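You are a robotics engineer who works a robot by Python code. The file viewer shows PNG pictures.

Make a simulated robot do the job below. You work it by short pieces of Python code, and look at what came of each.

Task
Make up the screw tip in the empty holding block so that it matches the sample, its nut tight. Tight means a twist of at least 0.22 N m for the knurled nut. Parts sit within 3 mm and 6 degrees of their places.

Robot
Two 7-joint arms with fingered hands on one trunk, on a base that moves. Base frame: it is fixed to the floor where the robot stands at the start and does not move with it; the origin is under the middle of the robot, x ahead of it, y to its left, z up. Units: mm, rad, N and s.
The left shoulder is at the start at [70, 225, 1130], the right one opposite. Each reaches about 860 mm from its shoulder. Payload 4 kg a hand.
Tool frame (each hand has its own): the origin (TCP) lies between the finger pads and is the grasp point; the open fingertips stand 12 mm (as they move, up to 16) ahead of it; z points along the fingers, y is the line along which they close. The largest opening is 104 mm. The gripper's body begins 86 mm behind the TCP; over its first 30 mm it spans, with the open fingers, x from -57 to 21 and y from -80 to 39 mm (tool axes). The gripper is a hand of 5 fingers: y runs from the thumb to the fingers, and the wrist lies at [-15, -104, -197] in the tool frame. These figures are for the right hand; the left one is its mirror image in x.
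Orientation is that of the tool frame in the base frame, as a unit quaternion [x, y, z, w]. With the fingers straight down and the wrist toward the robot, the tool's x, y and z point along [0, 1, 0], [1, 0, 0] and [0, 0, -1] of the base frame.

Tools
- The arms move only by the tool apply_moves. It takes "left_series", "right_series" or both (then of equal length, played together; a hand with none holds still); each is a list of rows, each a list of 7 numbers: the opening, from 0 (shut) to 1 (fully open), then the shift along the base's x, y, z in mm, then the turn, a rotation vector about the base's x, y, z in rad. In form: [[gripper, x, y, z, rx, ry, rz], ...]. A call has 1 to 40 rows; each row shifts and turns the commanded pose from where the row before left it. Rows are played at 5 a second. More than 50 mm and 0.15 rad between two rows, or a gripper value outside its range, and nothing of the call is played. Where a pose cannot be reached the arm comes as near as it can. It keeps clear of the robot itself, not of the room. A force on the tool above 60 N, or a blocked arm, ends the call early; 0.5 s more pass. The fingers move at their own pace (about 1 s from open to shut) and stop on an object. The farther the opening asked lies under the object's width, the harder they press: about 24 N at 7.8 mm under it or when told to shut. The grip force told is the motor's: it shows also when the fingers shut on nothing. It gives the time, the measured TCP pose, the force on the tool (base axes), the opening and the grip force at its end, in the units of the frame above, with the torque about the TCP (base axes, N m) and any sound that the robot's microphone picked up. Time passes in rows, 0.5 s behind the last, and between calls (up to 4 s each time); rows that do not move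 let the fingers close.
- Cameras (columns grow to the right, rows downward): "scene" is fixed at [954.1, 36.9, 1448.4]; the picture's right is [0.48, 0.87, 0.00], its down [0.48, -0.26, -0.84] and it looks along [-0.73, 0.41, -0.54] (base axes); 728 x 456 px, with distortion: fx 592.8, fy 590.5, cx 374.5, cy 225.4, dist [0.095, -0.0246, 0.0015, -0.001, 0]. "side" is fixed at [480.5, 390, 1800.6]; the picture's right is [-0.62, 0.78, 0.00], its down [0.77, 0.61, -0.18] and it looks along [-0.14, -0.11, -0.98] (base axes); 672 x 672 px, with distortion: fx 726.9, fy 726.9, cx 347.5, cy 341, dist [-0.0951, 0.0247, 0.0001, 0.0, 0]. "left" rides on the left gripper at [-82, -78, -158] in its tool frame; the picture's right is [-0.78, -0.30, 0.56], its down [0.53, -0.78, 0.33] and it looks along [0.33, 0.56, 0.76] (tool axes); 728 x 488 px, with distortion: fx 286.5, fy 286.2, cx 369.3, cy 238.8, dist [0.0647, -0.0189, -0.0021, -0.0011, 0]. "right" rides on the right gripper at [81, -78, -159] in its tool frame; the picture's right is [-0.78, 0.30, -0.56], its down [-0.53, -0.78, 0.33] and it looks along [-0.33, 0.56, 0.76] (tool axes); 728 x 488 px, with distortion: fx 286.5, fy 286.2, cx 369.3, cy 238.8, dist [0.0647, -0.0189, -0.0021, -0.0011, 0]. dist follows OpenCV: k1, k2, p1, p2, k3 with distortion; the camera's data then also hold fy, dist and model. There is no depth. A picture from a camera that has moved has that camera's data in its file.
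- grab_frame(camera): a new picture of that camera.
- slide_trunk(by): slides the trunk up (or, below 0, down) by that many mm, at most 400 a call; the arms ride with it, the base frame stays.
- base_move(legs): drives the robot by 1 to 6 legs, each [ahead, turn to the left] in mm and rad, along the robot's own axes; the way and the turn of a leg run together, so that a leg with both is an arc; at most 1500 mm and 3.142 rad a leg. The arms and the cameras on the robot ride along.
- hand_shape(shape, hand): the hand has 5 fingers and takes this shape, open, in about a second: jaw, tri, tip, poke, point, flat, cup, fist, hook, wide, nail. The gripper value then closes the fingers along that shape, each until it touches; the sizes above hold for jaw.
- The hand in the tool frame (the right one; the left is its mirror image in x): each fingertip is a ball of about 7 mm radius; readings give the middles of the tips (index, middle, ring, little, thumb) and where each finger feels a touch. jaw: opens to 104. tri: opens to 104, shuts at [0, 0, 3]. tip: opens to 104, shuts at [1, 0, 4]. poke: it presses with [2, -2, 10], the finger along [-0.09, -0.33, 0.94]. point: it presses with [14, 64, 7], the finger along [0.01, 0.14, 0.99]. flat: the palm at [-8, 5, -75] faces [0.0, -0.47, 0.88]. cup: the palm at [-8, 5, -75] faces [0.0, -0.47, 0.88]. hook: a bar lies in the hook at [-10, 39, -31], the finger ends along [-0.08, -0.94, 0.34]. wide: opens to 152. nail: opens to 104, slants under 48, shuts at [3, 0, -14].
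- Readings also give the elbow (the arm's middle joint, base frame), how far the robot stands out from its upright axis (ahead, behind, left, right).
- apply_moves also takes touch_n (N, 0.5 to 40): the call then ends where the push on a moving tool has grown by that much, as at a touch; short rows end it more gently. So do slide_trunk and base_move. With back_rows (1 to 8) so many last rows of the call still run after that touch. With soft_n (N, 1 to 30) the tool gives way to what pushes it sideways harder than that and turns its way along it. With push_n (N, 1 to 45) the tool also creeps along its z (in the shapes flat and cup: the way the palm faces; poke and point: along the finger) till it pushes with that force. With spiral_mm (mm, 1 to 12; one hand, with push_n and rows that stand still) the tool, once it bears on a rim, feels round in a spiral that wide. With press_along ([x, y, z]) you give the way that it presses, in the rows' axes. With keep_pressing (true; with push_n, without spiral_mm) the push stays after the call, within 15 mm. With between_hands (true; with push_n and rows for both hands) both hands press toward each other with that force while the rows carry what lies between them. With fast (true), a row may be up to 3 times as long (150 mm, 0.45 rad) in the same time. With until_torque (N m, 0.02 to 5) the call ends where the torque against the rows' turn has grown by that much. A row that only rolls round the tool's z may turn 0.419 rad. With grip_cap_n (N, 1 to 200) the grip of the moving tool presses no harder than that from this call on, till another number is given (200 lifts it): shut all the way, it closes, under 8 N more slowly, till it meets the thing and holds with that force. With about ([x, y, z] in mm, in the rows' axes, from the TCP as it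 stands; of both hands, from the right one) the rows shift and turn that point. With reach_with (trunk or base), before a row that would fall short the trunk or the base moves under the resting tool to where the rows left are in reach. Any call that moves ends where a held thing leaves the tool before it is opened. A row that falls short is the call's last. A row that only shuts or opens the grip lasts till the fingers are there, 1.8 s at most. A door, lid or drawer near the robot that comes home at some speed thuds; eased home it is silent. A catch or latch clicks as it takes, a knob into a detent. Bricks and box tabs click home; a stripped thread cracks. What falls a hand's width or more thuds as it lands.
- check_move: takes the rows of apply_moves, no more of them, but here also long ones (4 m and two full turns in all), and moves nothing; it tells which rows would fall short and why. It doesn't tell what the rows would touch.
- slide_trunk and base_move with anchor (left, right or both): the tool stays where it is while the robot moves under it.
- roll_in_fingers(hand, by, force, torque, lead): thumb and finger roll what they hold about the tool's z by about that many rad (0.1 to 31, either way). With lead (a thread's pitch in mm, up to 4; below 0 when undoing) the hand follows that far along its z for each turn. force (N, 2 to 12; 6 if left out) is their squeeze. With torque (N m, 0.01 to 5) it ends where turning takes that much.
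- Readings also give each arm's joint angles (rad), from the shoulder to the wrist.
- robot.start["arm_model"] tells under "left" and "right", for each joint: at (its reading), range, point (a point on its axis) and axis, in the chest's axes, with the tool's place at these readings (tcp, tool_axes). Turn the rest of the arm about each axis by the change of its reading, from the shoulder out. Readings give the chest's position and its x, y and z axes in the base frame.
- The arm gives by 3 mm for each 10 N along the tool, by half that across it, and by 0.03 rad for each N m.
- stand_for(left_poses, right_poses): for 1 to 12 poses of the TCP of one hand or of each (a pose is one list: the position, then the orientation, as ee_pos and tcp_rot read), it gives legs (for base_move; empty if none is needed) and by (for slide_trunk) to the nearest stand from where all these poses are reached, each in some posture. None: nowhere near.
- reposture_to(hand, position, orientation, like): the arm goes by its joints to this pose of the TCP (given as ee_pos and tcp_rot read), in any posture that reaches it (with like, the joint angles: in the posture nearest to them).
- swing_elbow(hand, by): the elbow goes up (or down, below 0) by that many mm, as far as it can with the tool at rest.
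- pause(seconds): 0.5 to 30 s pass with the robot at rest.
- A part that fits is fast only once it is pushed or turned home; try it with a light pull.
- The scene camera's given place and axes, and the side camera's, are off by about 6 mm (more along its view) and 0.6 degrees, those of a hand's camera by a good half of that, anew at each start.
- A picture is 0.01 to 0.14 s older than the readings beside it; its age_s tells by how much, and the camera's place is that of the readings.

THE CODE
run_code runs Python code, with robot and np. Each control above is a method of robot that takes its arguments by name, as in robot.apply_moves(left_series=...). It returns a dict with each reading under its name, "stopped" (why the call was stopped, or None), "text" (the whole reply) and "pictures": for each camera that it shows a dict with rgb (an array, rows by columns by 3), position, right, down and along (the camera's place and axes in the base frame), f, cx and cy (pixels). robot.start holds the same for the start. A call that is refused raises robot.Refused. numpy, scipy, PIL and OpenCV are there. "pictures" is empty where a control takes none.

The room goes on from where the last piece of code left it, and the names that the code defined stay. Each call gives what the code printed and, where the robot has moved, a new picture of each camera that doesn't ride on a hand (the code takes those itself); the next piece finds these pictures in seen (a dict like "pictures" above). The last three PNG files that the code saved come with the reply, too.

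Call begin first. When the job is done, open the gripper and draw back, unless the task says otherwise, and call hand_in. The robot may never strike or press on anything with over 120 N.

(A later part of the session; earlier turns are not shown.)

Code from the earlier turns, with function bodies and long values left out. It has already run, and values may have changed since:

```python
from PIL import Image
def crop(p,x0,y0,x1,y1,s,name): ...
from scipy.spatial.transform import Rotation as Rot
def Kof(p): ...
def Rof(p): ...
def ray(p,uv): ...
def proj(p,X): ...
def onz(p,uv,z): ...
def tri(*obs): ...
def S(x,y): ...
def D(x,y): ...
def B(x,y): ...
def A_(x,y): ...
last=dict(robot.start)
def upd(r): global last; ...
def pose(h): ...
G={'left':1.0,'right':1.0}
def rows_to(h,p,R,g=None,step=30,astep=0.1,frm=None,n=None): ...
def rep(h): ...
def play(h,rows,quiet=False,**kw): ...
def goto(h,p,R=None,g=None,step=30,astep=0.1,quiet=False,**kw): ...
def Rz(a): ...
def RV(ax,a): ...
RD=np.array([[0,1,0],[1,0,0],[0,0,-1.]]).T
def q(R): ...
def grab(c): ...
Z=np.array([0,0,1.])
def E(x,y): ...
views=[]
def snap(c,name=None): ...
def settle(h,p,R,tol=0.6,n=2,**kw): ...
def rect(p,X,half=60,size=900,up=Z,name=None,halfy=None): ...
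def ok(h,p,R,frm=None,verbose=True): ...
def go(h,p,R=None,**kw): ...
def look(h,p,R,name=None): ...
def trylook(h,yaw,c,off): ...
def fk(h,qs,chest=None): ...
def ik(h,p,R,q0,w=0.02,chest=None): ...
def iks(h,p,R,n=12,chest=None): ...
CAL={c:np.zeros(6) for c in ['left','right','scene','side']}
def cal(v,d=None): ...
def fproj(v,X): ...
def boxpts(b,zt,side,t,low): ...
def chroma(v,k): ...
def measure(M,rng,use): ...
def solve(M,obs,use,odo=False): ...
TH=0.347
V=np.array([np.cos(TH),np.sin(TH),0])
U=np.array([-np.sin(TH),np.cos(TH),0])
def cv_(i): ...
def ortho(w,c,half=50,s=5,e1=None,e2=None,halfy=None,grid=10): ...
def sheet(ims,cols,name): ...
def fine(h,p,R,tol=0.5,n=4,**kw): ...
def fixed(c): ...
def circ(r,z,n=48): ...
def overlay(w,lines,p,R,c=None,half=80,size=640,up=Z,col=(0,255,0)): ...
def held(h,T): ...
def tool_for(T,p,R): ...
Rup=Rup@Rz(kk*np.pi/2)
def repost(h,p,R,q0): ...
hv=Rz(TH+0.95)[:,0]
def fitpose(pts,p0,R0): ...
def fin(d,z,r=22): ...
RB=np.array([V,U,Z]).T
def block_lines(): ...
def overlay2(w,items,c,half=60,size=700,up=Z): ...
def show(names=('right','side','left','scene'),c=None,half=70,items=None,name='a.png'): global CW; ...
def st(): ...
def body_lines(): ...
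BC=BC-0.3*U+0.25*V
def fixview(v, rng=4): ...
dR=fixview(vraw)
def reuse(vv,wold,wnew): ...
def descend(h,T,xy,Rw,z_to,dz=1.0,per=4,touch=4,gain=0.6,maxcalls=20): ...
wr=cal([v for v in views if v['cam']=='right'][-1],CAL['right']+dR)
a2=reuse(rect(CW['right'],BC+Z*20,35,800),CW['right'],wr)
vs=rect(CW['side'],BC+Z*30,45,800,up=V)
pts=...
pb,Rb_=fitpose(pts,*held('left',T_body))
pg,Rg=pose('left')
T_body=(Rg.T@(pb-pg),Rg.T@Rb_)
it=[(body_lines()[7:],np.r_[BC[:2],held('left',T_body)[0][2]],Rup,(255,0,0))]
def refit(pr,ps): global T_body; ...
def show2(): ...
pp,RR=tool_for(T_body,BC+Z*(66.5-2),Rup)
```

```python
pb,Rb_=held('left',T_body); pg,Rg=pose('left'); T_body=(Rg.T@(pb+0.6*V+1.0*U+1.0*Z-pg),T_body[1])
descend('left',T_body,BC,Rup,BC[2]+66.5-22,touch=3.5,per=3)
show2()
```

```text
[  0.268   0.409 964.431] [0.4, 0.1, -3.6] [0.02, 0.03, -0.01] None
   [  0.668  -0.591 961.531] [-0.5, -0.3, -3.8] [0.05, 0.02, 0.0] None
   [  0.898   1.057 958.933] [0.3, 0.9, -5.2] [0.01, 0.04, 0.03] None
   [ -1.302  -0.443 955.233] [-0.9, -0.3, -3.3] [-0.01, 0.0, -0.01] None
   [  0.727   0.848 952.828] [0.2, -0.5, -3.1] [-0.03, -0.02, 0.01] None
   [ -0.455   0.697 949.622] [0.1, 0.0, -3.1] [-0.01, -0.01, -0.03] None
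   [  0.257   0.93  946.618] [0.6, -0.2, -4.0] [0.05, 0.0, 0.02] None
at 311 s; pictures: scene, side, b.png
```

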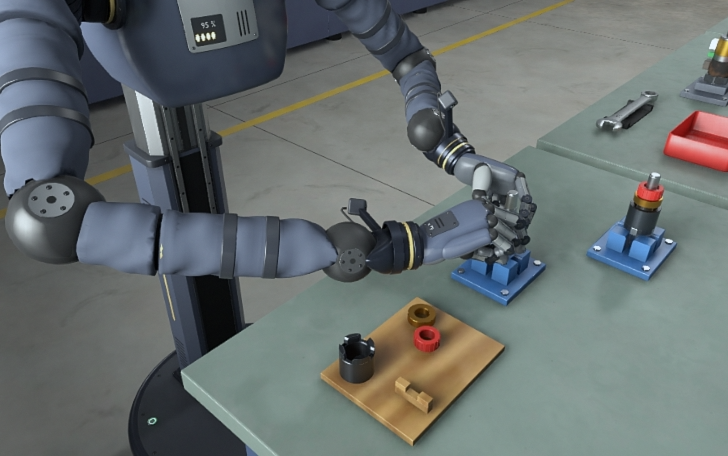

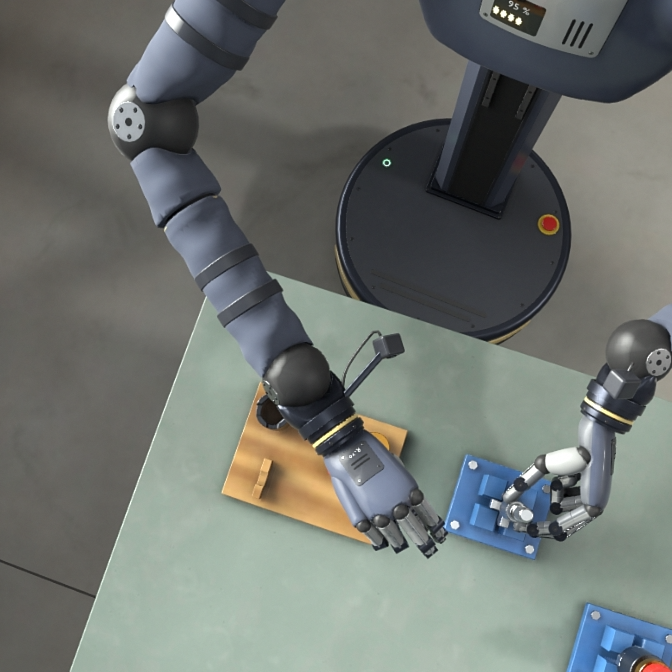

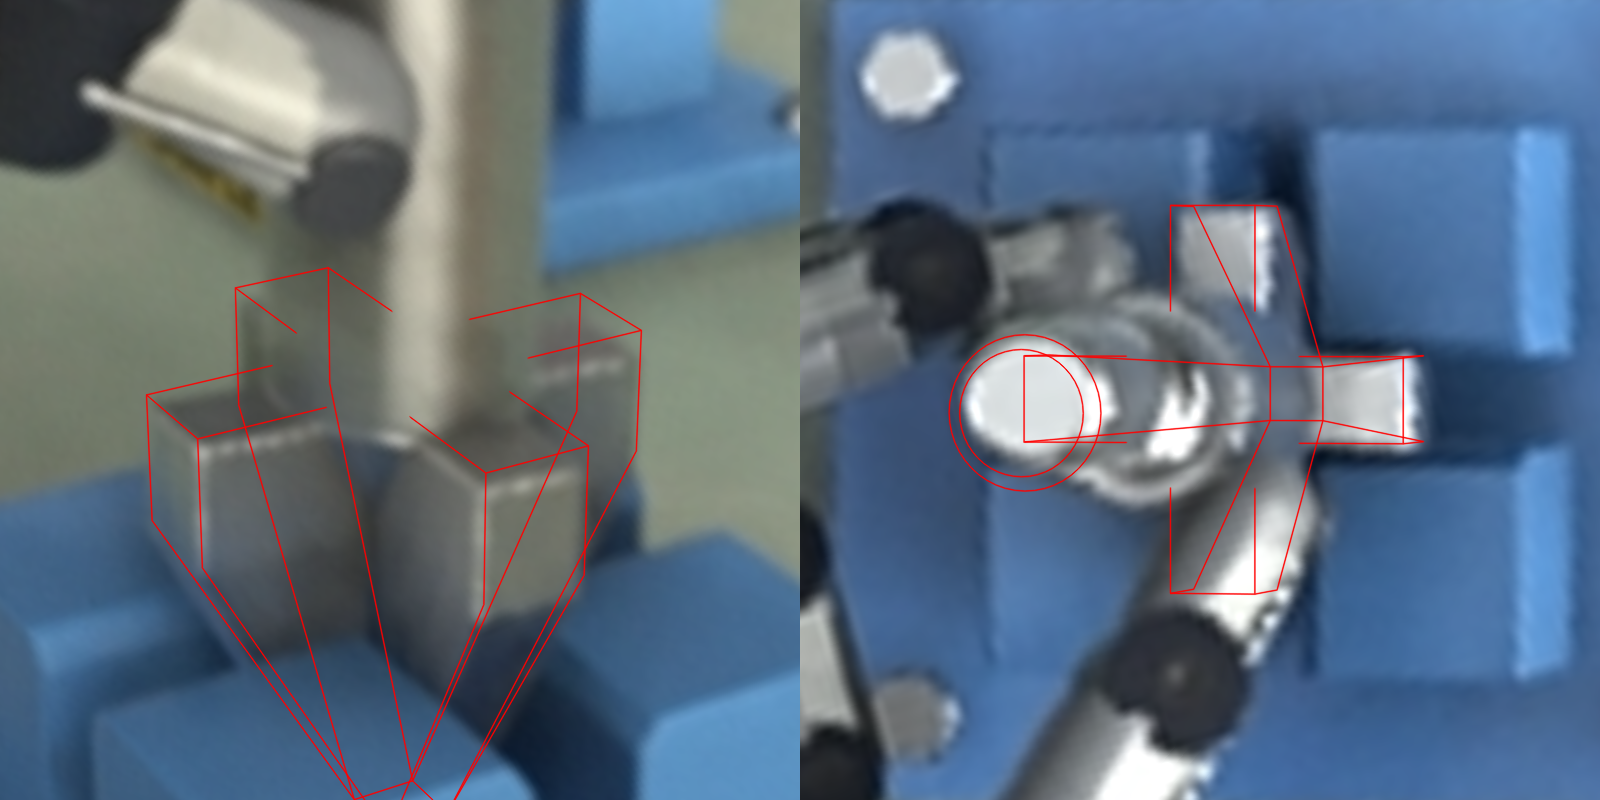

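```python
descend('left',T_body,BC,Rup,BC[2]+66.5-36,touch=4,per=3,gain=0.4)
upd(robot.pause(seconds=1)); rep('left'); st()
show2()
Image.fromarray(rect(CW['right'],BC+Z*45,85,900)['rgb']).save('a.png')
```

```text
[ -1.33   -0.771 944.526] [0.6, 1.5, -4.5] [0.03, 0.04, 0.0] None
   [  0.87   -1.271 942.226] [0.1, 0.9, -3.3] [0.03, 0.02, 0.0] None
   [  0.97    0.029 941.026] [0.2, 0.7, -1.1] [0.01, 0.0, -0.03] STOP
left pos [399.5 569.4 948.7] z [ 0.804 -0.419 -0.423] y [0.463 0.886 0.003] F [0.3, 0.2, -1.2] T [0.04, 0.02, -0.02] w 16.0 gf 23.7 stopped None
   body off [  0.87   -0.071 -28.174] touch [[-8.6, 11.7, 3.0], [9.8, 11.2, 5.3], None, None, [-0.1, -11.5, 3.2]] meanF [-0.25, 0.45, -1.38]
at 316 s; pictures: scene, side, b.png, a.png
```

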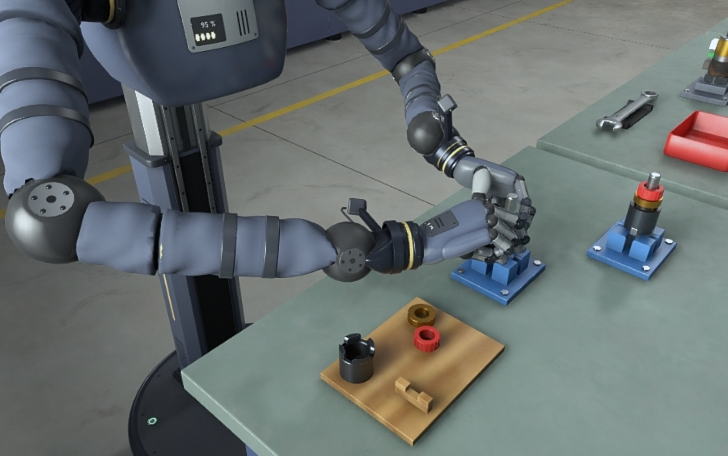

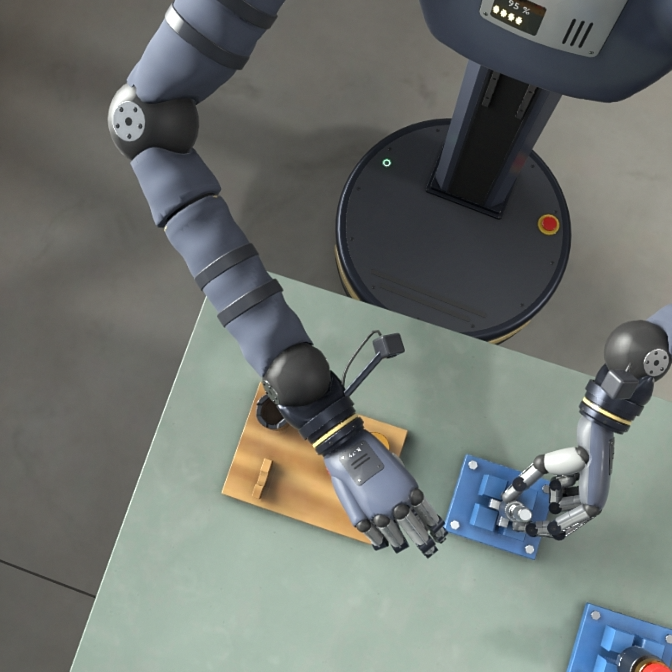

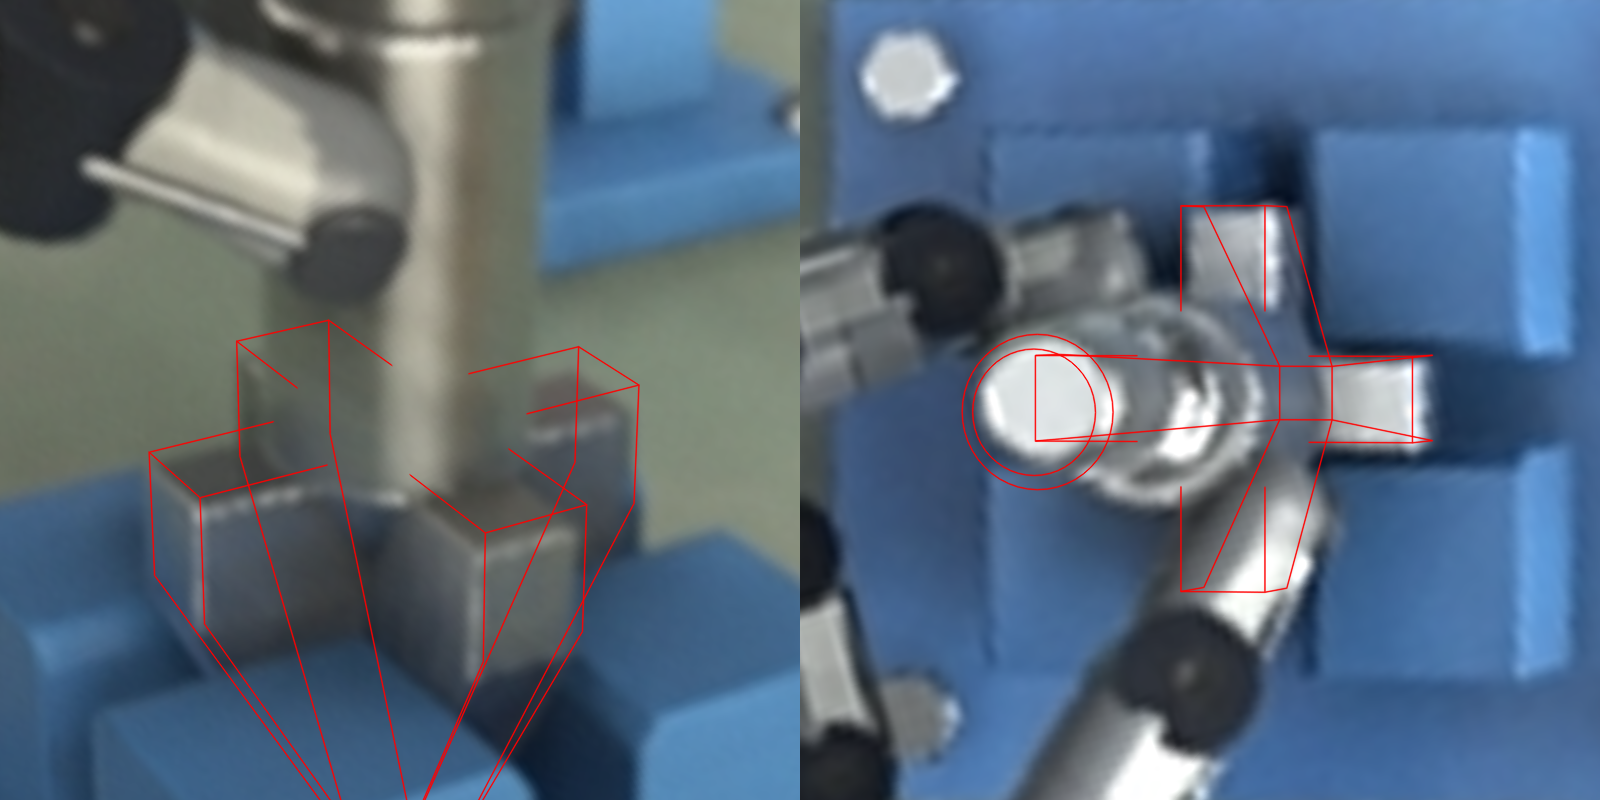

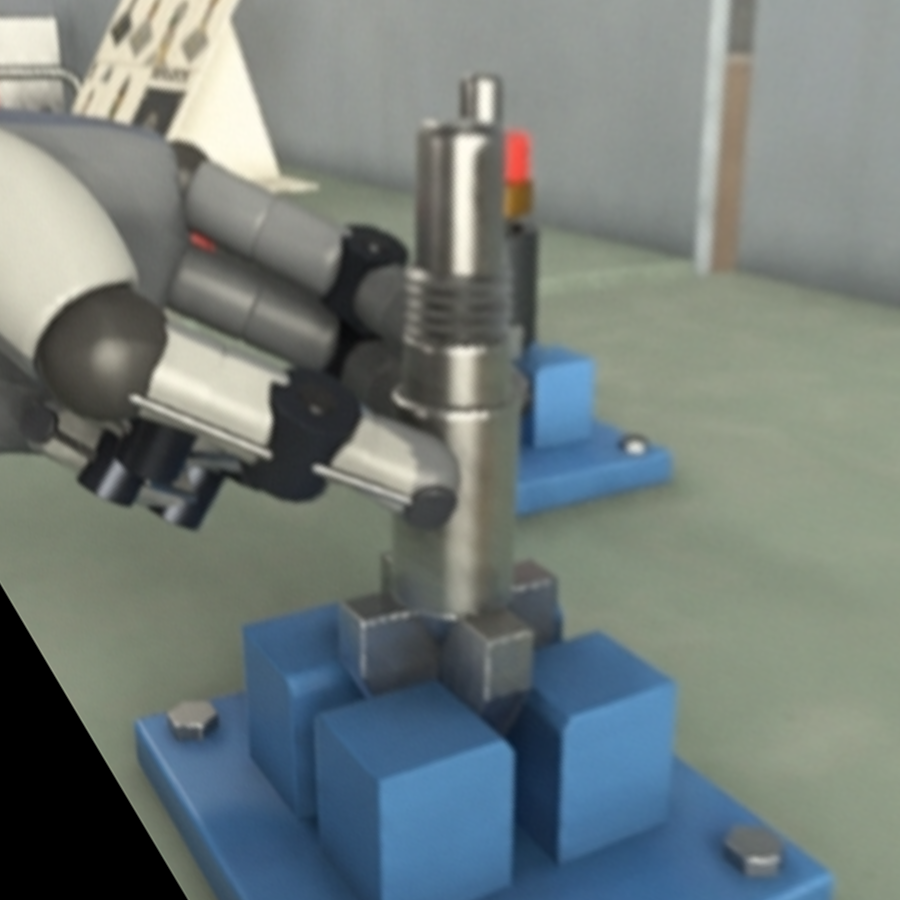

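```python
SC=np.array([459.5,797,902.4])
w7=cal(views[7]); w6=cal(views[6]); w17=cv_(17); w20=cv_(20)
# locate the sample axis from its stub top in several views
vv=[rect(w,[459.5,797,1003],25,500) for w in (w7,w6,w17,w20,cv_(18),cal(views[23]))]
sheet([v['rgb'] for v in vv],3,'a.png')
r=play('left',[[0,0,0,-0.5,0,0,0]]*6,touch_n=4); upd(robot.pause(seconds=1)); rep('left'); st()
```

```text
left pos [400.  569.9 947.3] z [ 0.804 -0.417 -0.423] y [0.462 0.887 0.005] F [-0.4, 0.3, -0.6] T [0.01, 0.04, 0.05] w 16.3 gf 23.9 stopped stopped in row 6 (left hand): the force on the tool changed by as much as was asked; the commanded pose now lies on the row's line, as far along as the tool got
left pos [398.7 568.2 947. ] z [ 0.804 -0.417 -0.423] y [0.462 0.887 0.005] F [-0.9, 1.1, -0.6] T [0.01, 0.02, 0.0] w 16.4 gf 23.6 stopped None
   body off [  0.075  -1.255 -29.876] touch [[-8.3, 12.4, 3.0], [9.2, 11.1, 4.4], None, None, [0.3, -11.9, 3.3]] meanF [-0.87, 0.64, 0.01]
at 319 s; pictures: scene, side, a.png
```

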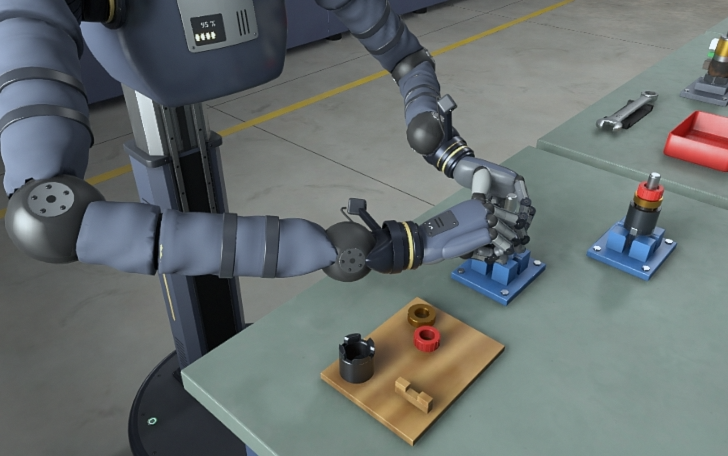

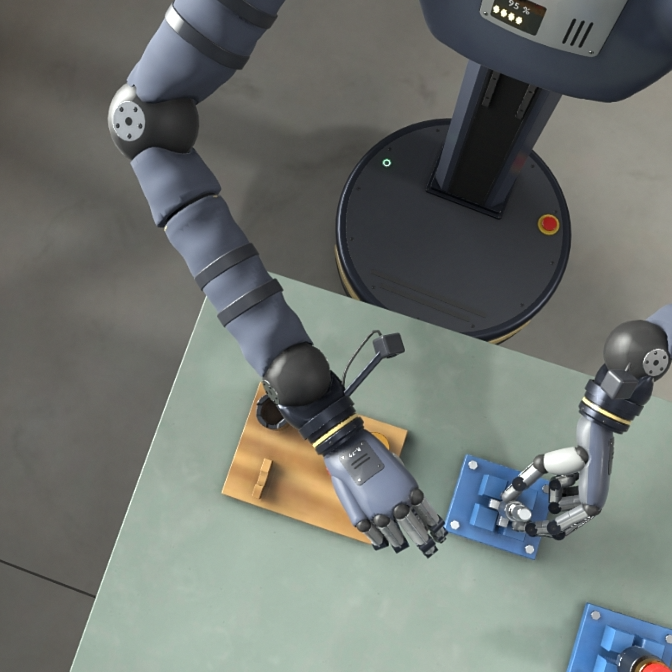

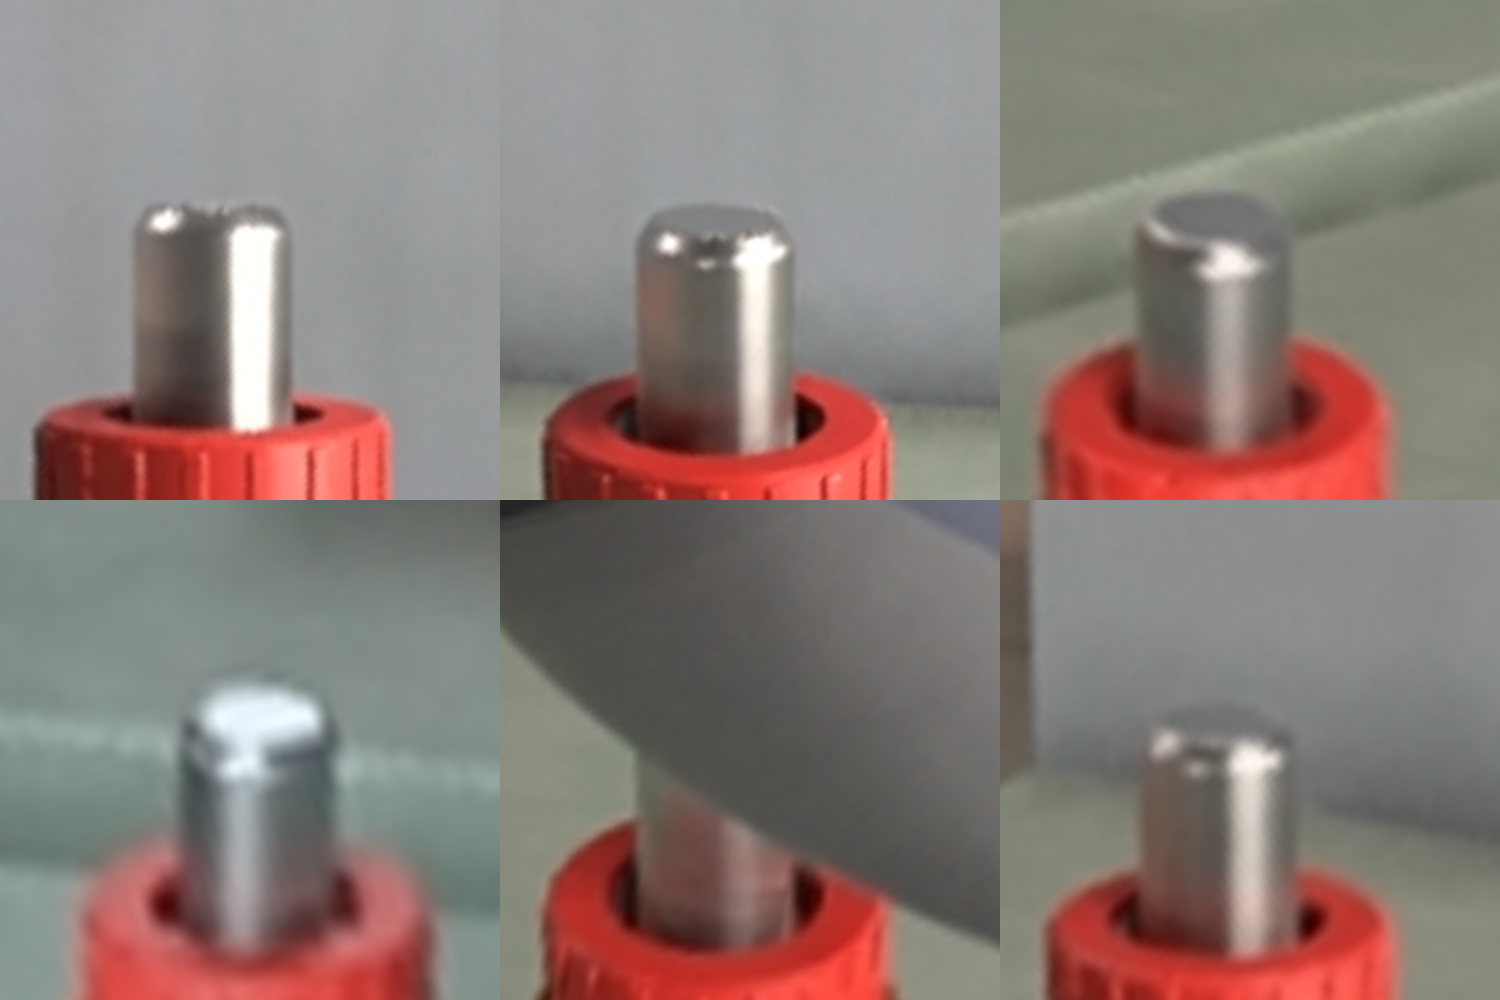

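```python
ST,e=tri((vv[0],(213,207)),(vv[1],(217,220)),(vv[2],(217,222)),(vv[3],(260,218)),(vv[5],(222,225))); print(ST,e)
r=play('left',[[0.2,0,0,0,0,0,0]]*2+[[0.3,0,0,0,0,0,0]]*2+[[0.6,0,0,0,0,0,0]]*3)
p,R=pose('left'); hz=R[:,2].copy(); hz[2]=0; hz/=np.linalg.norm(hz)
go('left',p-hz*70+Z*25,R,step=8,touch_n=5)
go('left',p-hz*90+Z*140,R)
CW['right']=cal(snap('right')); CW['side']=fixed('side')
it=[(body_lines(),np.r_[BC[:2],ST[2]-69.5],Rup,(255,0,0))]
sheet([overlay2(cal(views[-1],CAL['right']+dR),it,BC+Z*50,65,800),overlay2(CW['side'],it,BC+Z*30,45,800,up=V)],2,'b.png')
```

```text
[ 457.837  799.926 1005.785] [1.5, 0.3, 1.2, 1.1, 0.6]
left pos [399.1 568.  946.8] z [ 0.804 -0.417 -0.423] y [0.462 0.887 0.005] F [0.3, 0.5, -0.3] T [0.04, 0.01, 0.01] w 61.8 gf 0.1 stopped None
left pos [337.9 602.6 973.4] z [ 0.804 -0.417 -0.423] y [0.462 0.887 0.005] F [0.5, -0.3, -0.9] T [0.01, 0.01, 0.04] w 61.8 gf 0.0 stopped None
left pos [ 320.   607.7 1084.2] z [ 0.805 -0.416 -0.424] y [0.462 0.887 0.006] F [0.4, 0.2, 0.3] T [0.03, 0.0, 0.0] w 61.8 gf 0.1 stopped None
at 326 s; pictures: scene, side, b.png
```

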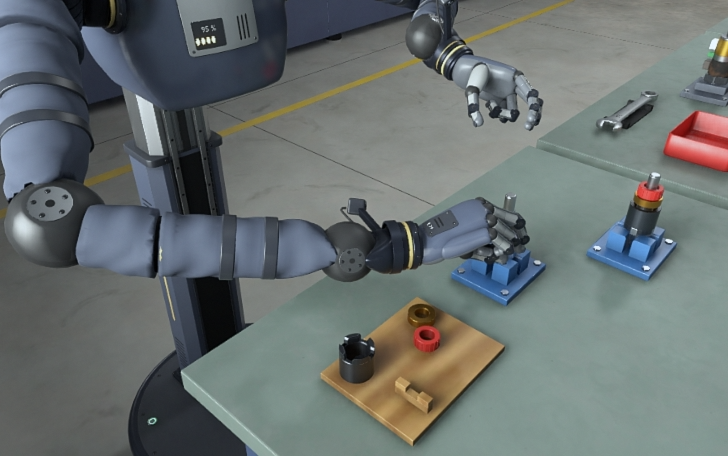

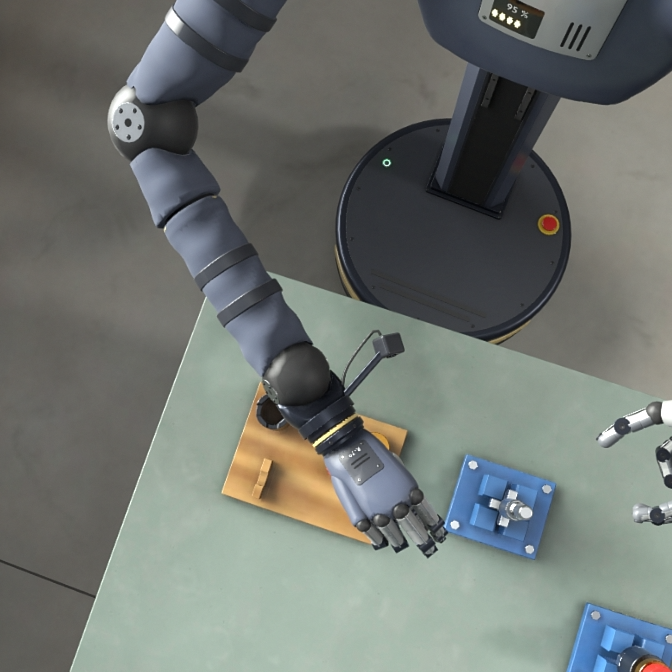

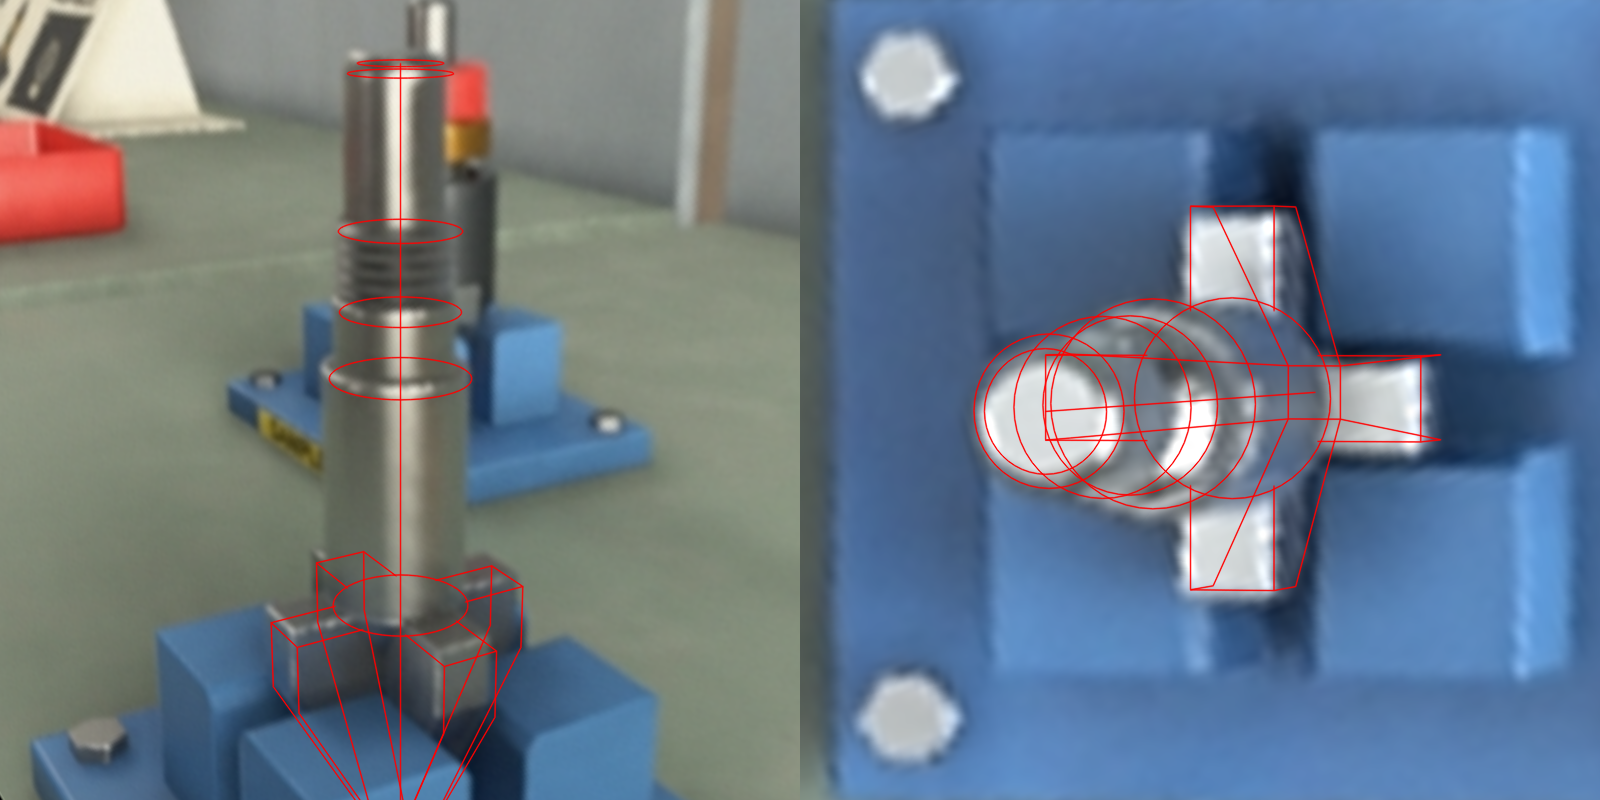

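```python
AX=BC-0.7*V
CO=np.array([370.,84,0])
def TF(v,u,z): return np.array([365.8,84.8,0])+V*v+U*u+Z*z
def Rhand(zv,yv):
    zv=zv/np.linalg.norm(zv); yv=yv-zv*(yv@zv); yv/=np.linalg.norm(yv); return np.array([np.cross(yv,zv),yv,zv]).T
p,R=pose('right')
go('right',p-hv*120+Z*90,R)
RC=np.array([484.3,272.5,912.])
go('right',RC-U*60+V*30+Z*70,Rz(TH)@RD,g=0.62); upd(robot.pause(seconds=0.5))
w1=cal(snap('right'))
go('right',RC-U*80+V*0+Z*60,Rz(TH+0.3)@RD); upd(robot.pause(seconds=0.5))
w2=cal(snap('right'))
sheet([ortho(w,RC,30,8,grid=5) for w in (w1,w2,cv_(10),cv_(12),cv_(30),cv_(21))],3,'a.png')
vv=rect(cv_(30),RC-Z*20,35,700,name='b.png')
H=TF(150,240,1150)
for pl,pr in [(60,-15),(45,-30),(10,85),(80,0)]:
    RLh=Rhand(-U,V*np.cos(np.radians(pl))+Z*np.sin(np.radians(pl))); RRh=Rhand(U,V*np.cos(np.radians(pr))+Z*np.sin(np.radians(pr)))
    xl=ik('left',H+U*12,RLh,np.array([0.8,0.6,-1.0,1.8,0,-1,1.8])); xr=ik('right',H-U*12,RRh,np.array([0.8,0.6,-1.0,1.8,0,-1,1.8]))
    print(pl,pr,xl[0],round(xl[1],2),round(xl[2],2),fk('left',xl[0])[2][3],'\n     ',xr[0],round(xr[1],2),round(xr[2],2),fk('right',xr[0])[2][3])
```

```text
right pos [ 451.1  379.7 1078. ] z [ 0.212  0.753 -0.623] y [0.171 0.599 0.782] F [-0.3, -0.1, 0.4] T [0.01, -0.02, -0.02] w 10.3 gf 0.0 stopped None
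right pos [533.7 229.5 978.1] z [ 0.002  0.003 -1.   ] y [0.939 0.344 0.003] F [0.2, -0.4, 0.5] T [-0.01, 0.0, -0.01] w 64.6 gf 0.0 stopped None
right pos [511.8 195.5 973.6] z [ 0.005  0.002 -1.   ] y [0.797 0.604 0.005] F [-0.7, 0.4, -0.4] T [-0.02, 0.02, -0.02] w 64.6 gf 0.1 stopped None
60 -15 [ 0.583  0.562 -0.843  1.705  0.155  0.544  1.392] 0.0 0.81 [  38.133  679.003 1026.405] 
      [ 0.509  0.683 -0.515  2.029  1.324 -0.651  1.422] 0.0 0.48 [ 242.448 -109.398 1038.295]
45 -30 [ 0.626  0.648 -0.944  1.821  0.536  0.352  1.269] 0.0 0.69 [  31.838  701.119 1044.563] 
      [ 0.568  0.658 -0.489  2.027  1.312 -0.876  1.684] 0.0 0.49 [ 255.627  -98.987 1043.393]
10 85 [ 0.397  0.49  -0.571  2.038  0.914 -0.367  1.237] 0.0 0.48 [  5.412 651.287 992.12 ] 
      [ 0.764  0.589 -0.935  1.396  0.092  1.113  1.275] 0.0 0.89 [ 292.838  -62.575 1062.314]
80 0 [ 0.714  0.553 -0.961  1.544  0.18   0.835  1.129] 0.0 0.95 [  67.071  683.351 1047.517] 
      [ 0.47   0.693 -0.55   1.997  1.485 -0.442  1.019] 0.0 0.52 [ 233.637 -114.202 1034.133]
at 333 s; pictures: scene, side, a.png, b.png
```

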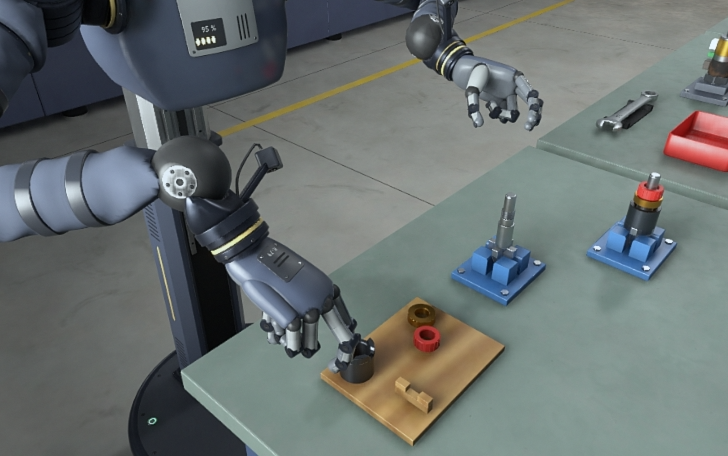

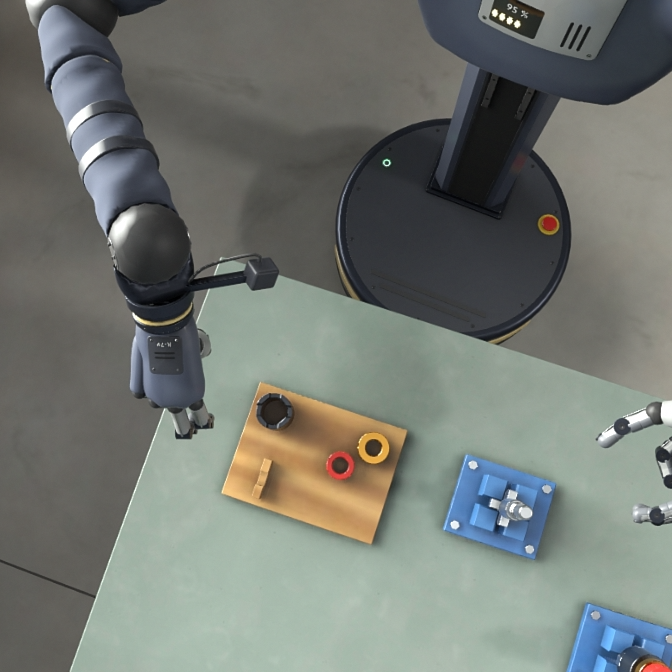

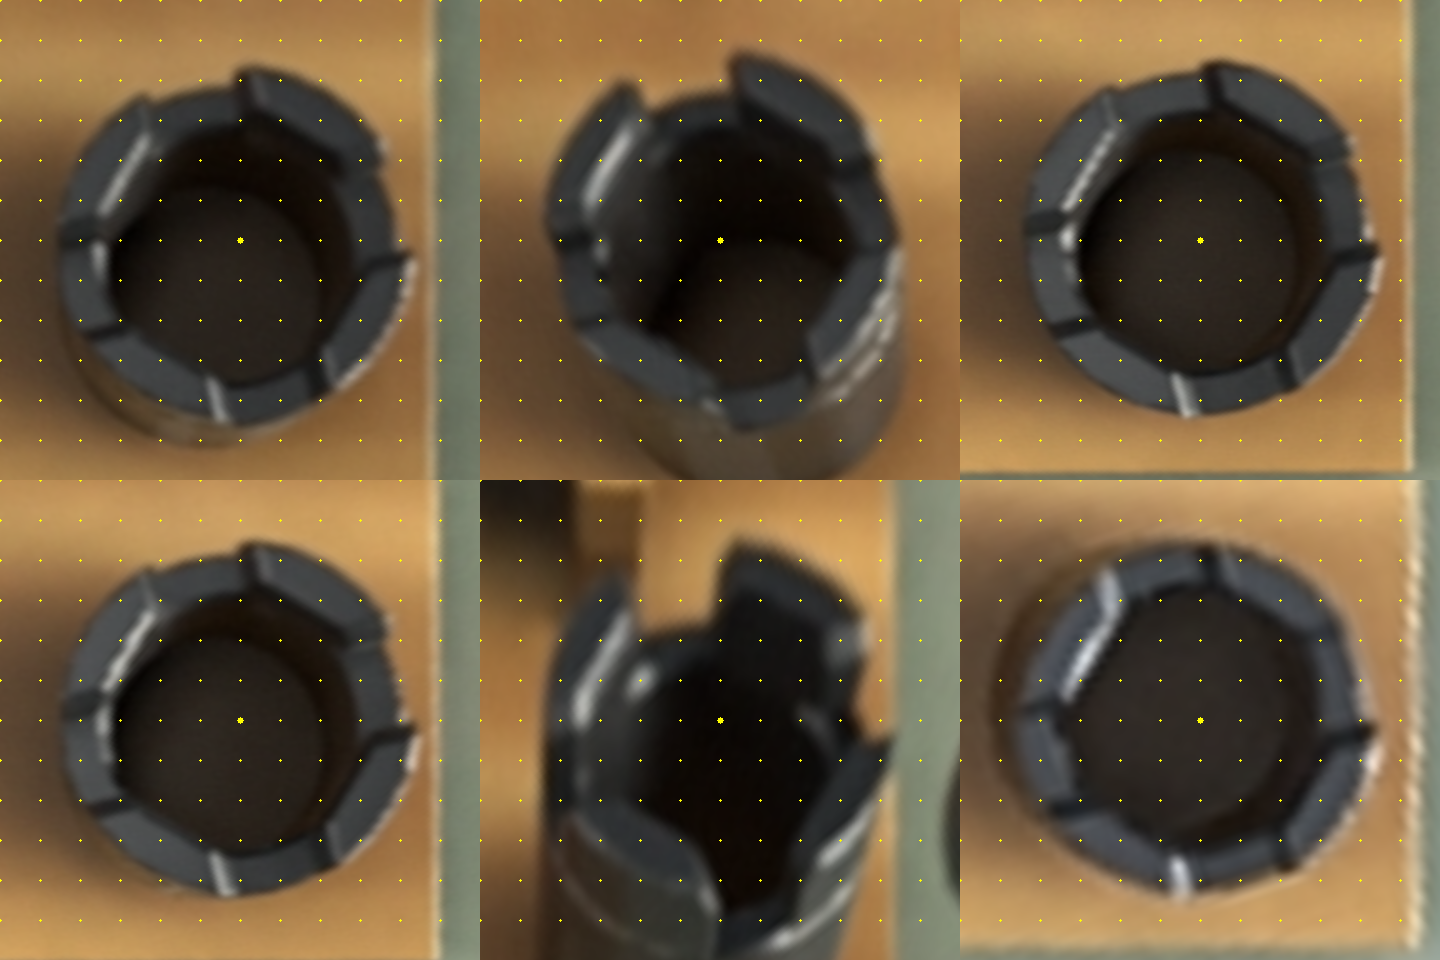

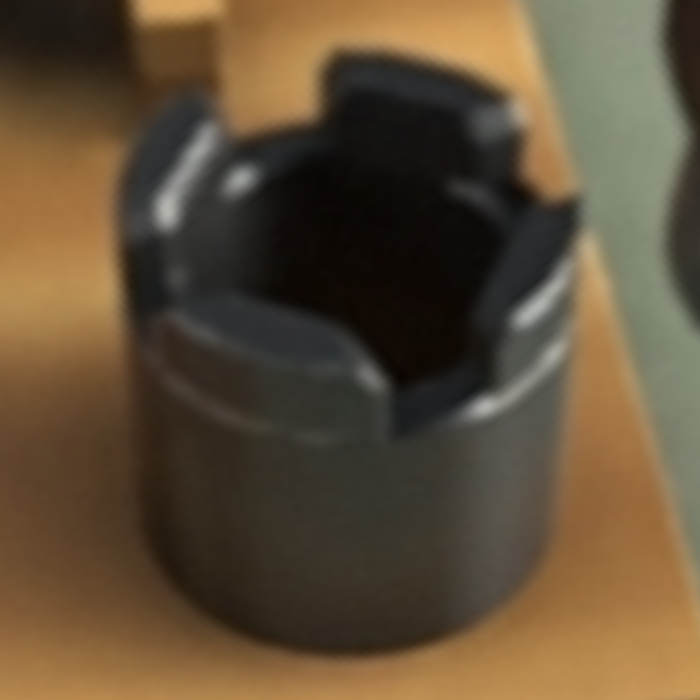

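```python
def ring_lines():
    L=[circ(22,0),circ(16.5,0),circ(22,34)]
    for k in range(4):
        a0=np.arcsin(5.6/22); a1=np.arcsin(7.6/22)
        def arc(a,z,r=22): 
            t=np.linspace(a,np.pi/2-a,8); return np.c_[r*np.cos(t),r*np.sin(t),np.full(8,z)]
        top=arc(a1,42.5); b=arc(a0,34); m=arc(a0,40)
        L.append(np.vstack([b[0],m[0],top,m[-1],b[-1]])@Rz(k*np.pi/2).T)
    return L
RP=np.r_[RC[:2],870.2]+0.2*U; RR0=Rz(TH+np.radians(14.5))
Rr=Rz(TH)@RD
go('right',RP+Z*75,Rr,g=0.64)
fine('right',RP+Z*62,Rr,n=2)
goto('right',RP+Z*31,Rr,step=4,touch_n=4)
fine('right',RP+Z*31,Rr,n=2,tol=0.8)
r=play('right',[[0.5,0,0,0,0,0,0]]*2)
r=play('right',[[0.0,0,0,0,0,0,0]]*4); print(last['right_fingertips'],last.get('right_touch'))
pg,Rg=pose('right'); T_ring=(Rg.T@(RP-pg),Rg.T@RR0); print(T_ring)
i0=overlay2(cal(snap('right')),[(ring_lines(),RP,RR0,(0,255,0))],RP+Z*25,50)
play('right',[[0,0,0,3,0,0,0]]*4+[[0,0,0,10,0,0,0]]*7); upd(robot.pause(seconds=1)); print(last.get('right_touch'),last['right_mean force'])
pr_,Rr_=held('right',T_ring)
i1=overlay2(cal(snap('right')),[(ring_lines(),pr_,Rr_,(0,255,0))],pr_+Z*25,50)
sheet([i0,i1],2,'a.png')
```

```text
right pos [484.1 275.  942.8] z [-0.007  0.    -1.   ] y [ 0.942  0.334 -0.007] F [0.4, -0.6, -0.1] T [-0.01, -0.01, -0.05] w 67.0 gf 0.0 stopped None
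right pos [484.9 271.8 931.8] z [-0.002  0.001 -1.   ] y [ 0.939  0.343 -0.001] F [0.7, 0.3, 0.4] T [0.0, 0.02, 0.01] w 67.0 gf 0.0 stopped None
right pos [483.3 272.2 902.8] z [ 0.003 -0.002 -1.   ] y [0.941 0.339 0.002] F [-0.3, -0.5, 0.1] T [0.01, 0.0, 0.01] w 67.0 gf 0.1 stopped None
right pos [485.7 272.4 902.3] z [-0.003  0.002 -1.   ] y [ 0.941  0.339 -0.002] F [-0.1, 0.0, 0.4] T [-0.02, -0.02, 0.02] w 67.0 gf 0.1 stopped None
right pos [485.6 272.6 902.3] z [-0.003  0.002 -1.   ] y [ 0.941  0.339 -0.002] F [0.8, 0.3, 0.0] T [0.0, 0.04, -0.01] w 51.8 gf 0.1 stopped None
right pos [485.7 272.1 902.3] z [-0.003  0.002 -1.   ] y [ 0.941  0.339 -0.002] F [0.7, 0.1, 0.9] T [0.0, 0.04, -0.01] w 33.3 gf 23.6 stopped None
[[9.1, 24.2, 3.3], [-9.1, 24.9, 3.8], [-23.5, -6.6, -61.8], [-35.9, -7.1, -67.8], [-0.1, -27.1, 3.5]] [[5.9, 19.8, 4.2], [-6.5, 21.2, 3.9], None, None, [0.0, -21.2, 3.0]]
(array([ 0.945, -1.108, 32.106]), array([[ 0.252,  0.968,  0.003],
       [ 0.968, -0.252, -0.002],
       [-0.001,  0.004, -1.   ]]))
right pos [486.7 269.8 983. ] z [-0.003  0.002 -1.   ] y [ 0.941  0.339 -0.002] F [-0.1, 0.6, -3.2] T [0.03, 0.01, 0.0] w 33.0 gf 24.1 stopped None
[[7.3, 20.0, 4.3], [-5.9, 20.4, 3.6], None, None, [0.7, -22.3, 2.7]] [0.27, 0.0, -2.18]
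at 347 s; pictures: scene, side, a.png
```

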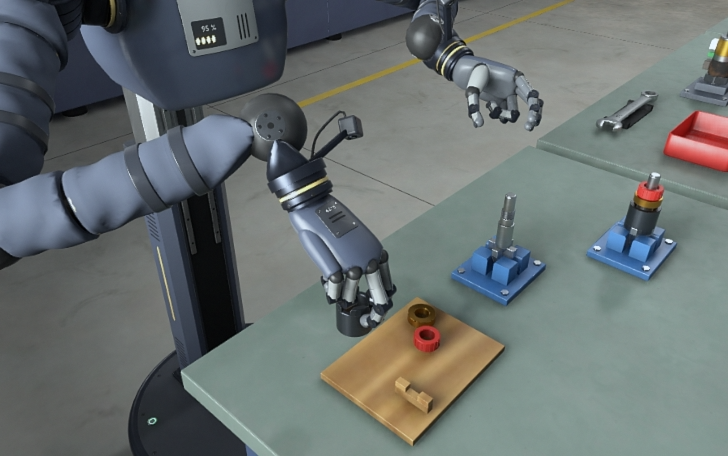

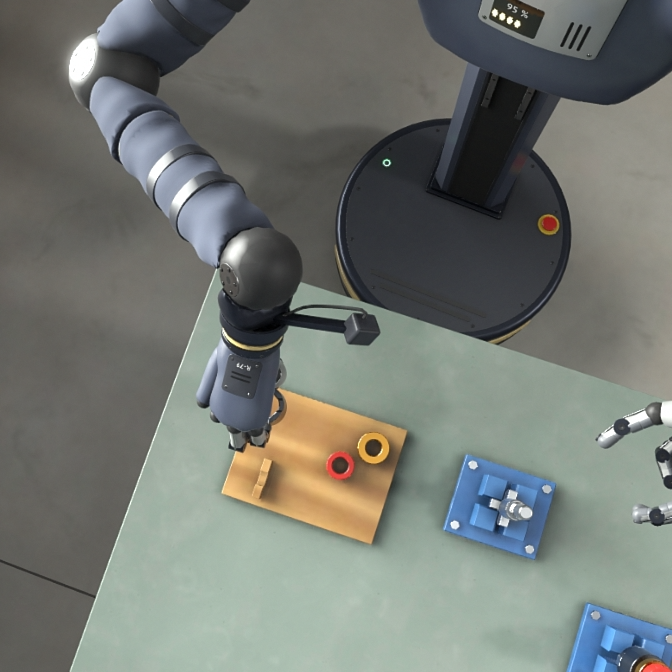

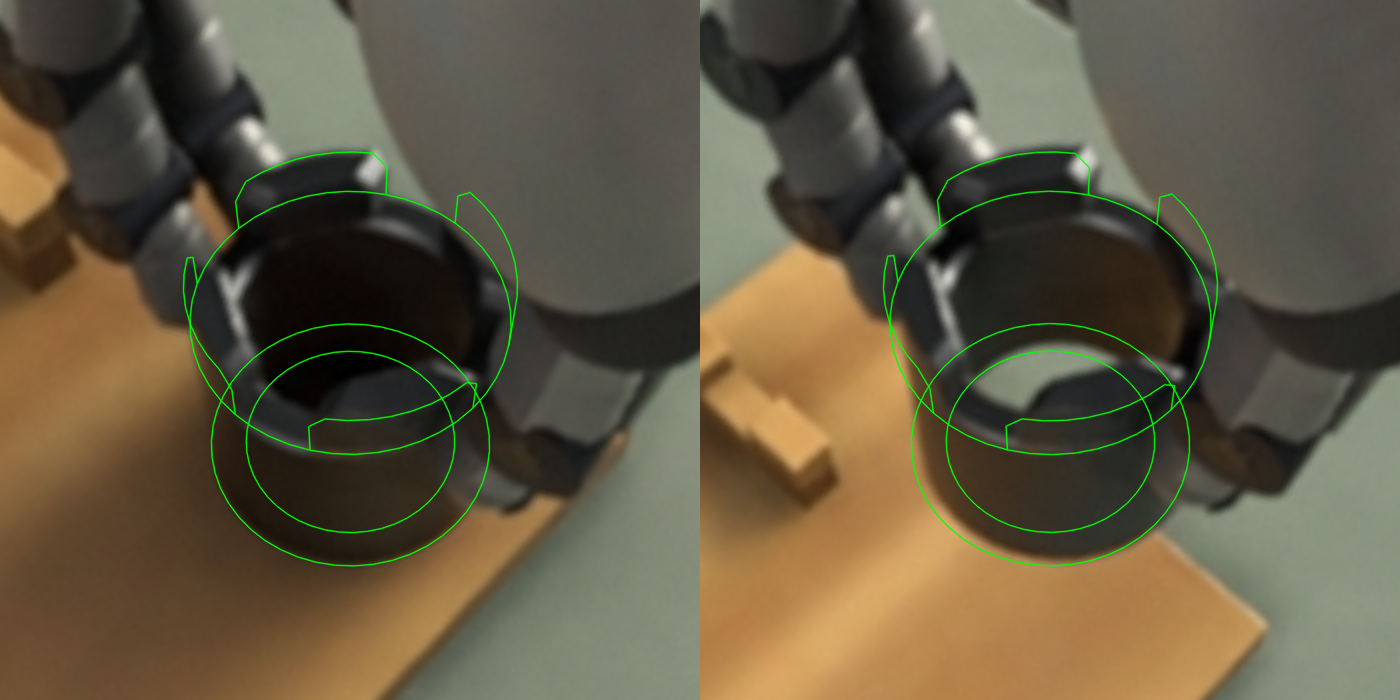

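```python
H=TF(165,235,1170)
pl,pr=80,0
RLh=Rhand(-U,V*np.cos(np.radians(pl))+Z*np.sin(np.radians(pl))); RRh=Rhand(U,V*np.cos(np.radians(pr))+Z*np.sin(np.radians(pr)))
p,R=pose('left')
go('left',[330,590,1200],R,g=0.66)
go('left',H+U*75,RLh); print(last['left_joint angles'],last['left_elbow'])
go('right',TF(165,150,1080),Rr,step=20)
go('right',H-U*32,RRh,step=12,astep=0.07); print(last['right_joint angles'],last['right_elbow'])
fine('right',H-U*32,RRh,n=1,tol=1); print(last['right_touch'])
pr_,Rr_=held('right',T_ring)
show(c=pr_-U*20,half=50,items=[(ring_lines(),pr_,Rr_,(0,255,0))])
```

```text
NOT OK left hand would fall short: row 1, 2 (row 1: joint 4 at its end (1 is at the shoulder); short by 31.0 mm and 0.0 rad; the last pose is in reach with the trunk moved by -100.0 mm; with reach_with the robot looks for a place from which the rows are in reach)
Traceback (most recent call last):
  File "code47", line 6, in <module>
    go('left',[330,590,1200],R,g=0.66)
    ~~^^^^^^^^^^^^^^^^^^^^^^^^^^^^^^^^
  File "code12", line 9, in go
    if not ok(h,p,R): raise RuntimeError('unreachable')
                      ^^^^^^^^^^^^^^^^^^^^^^^^^^^^^^^^^
RuntimeError: unreachable
at 347 s; pictures: scene, side
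```

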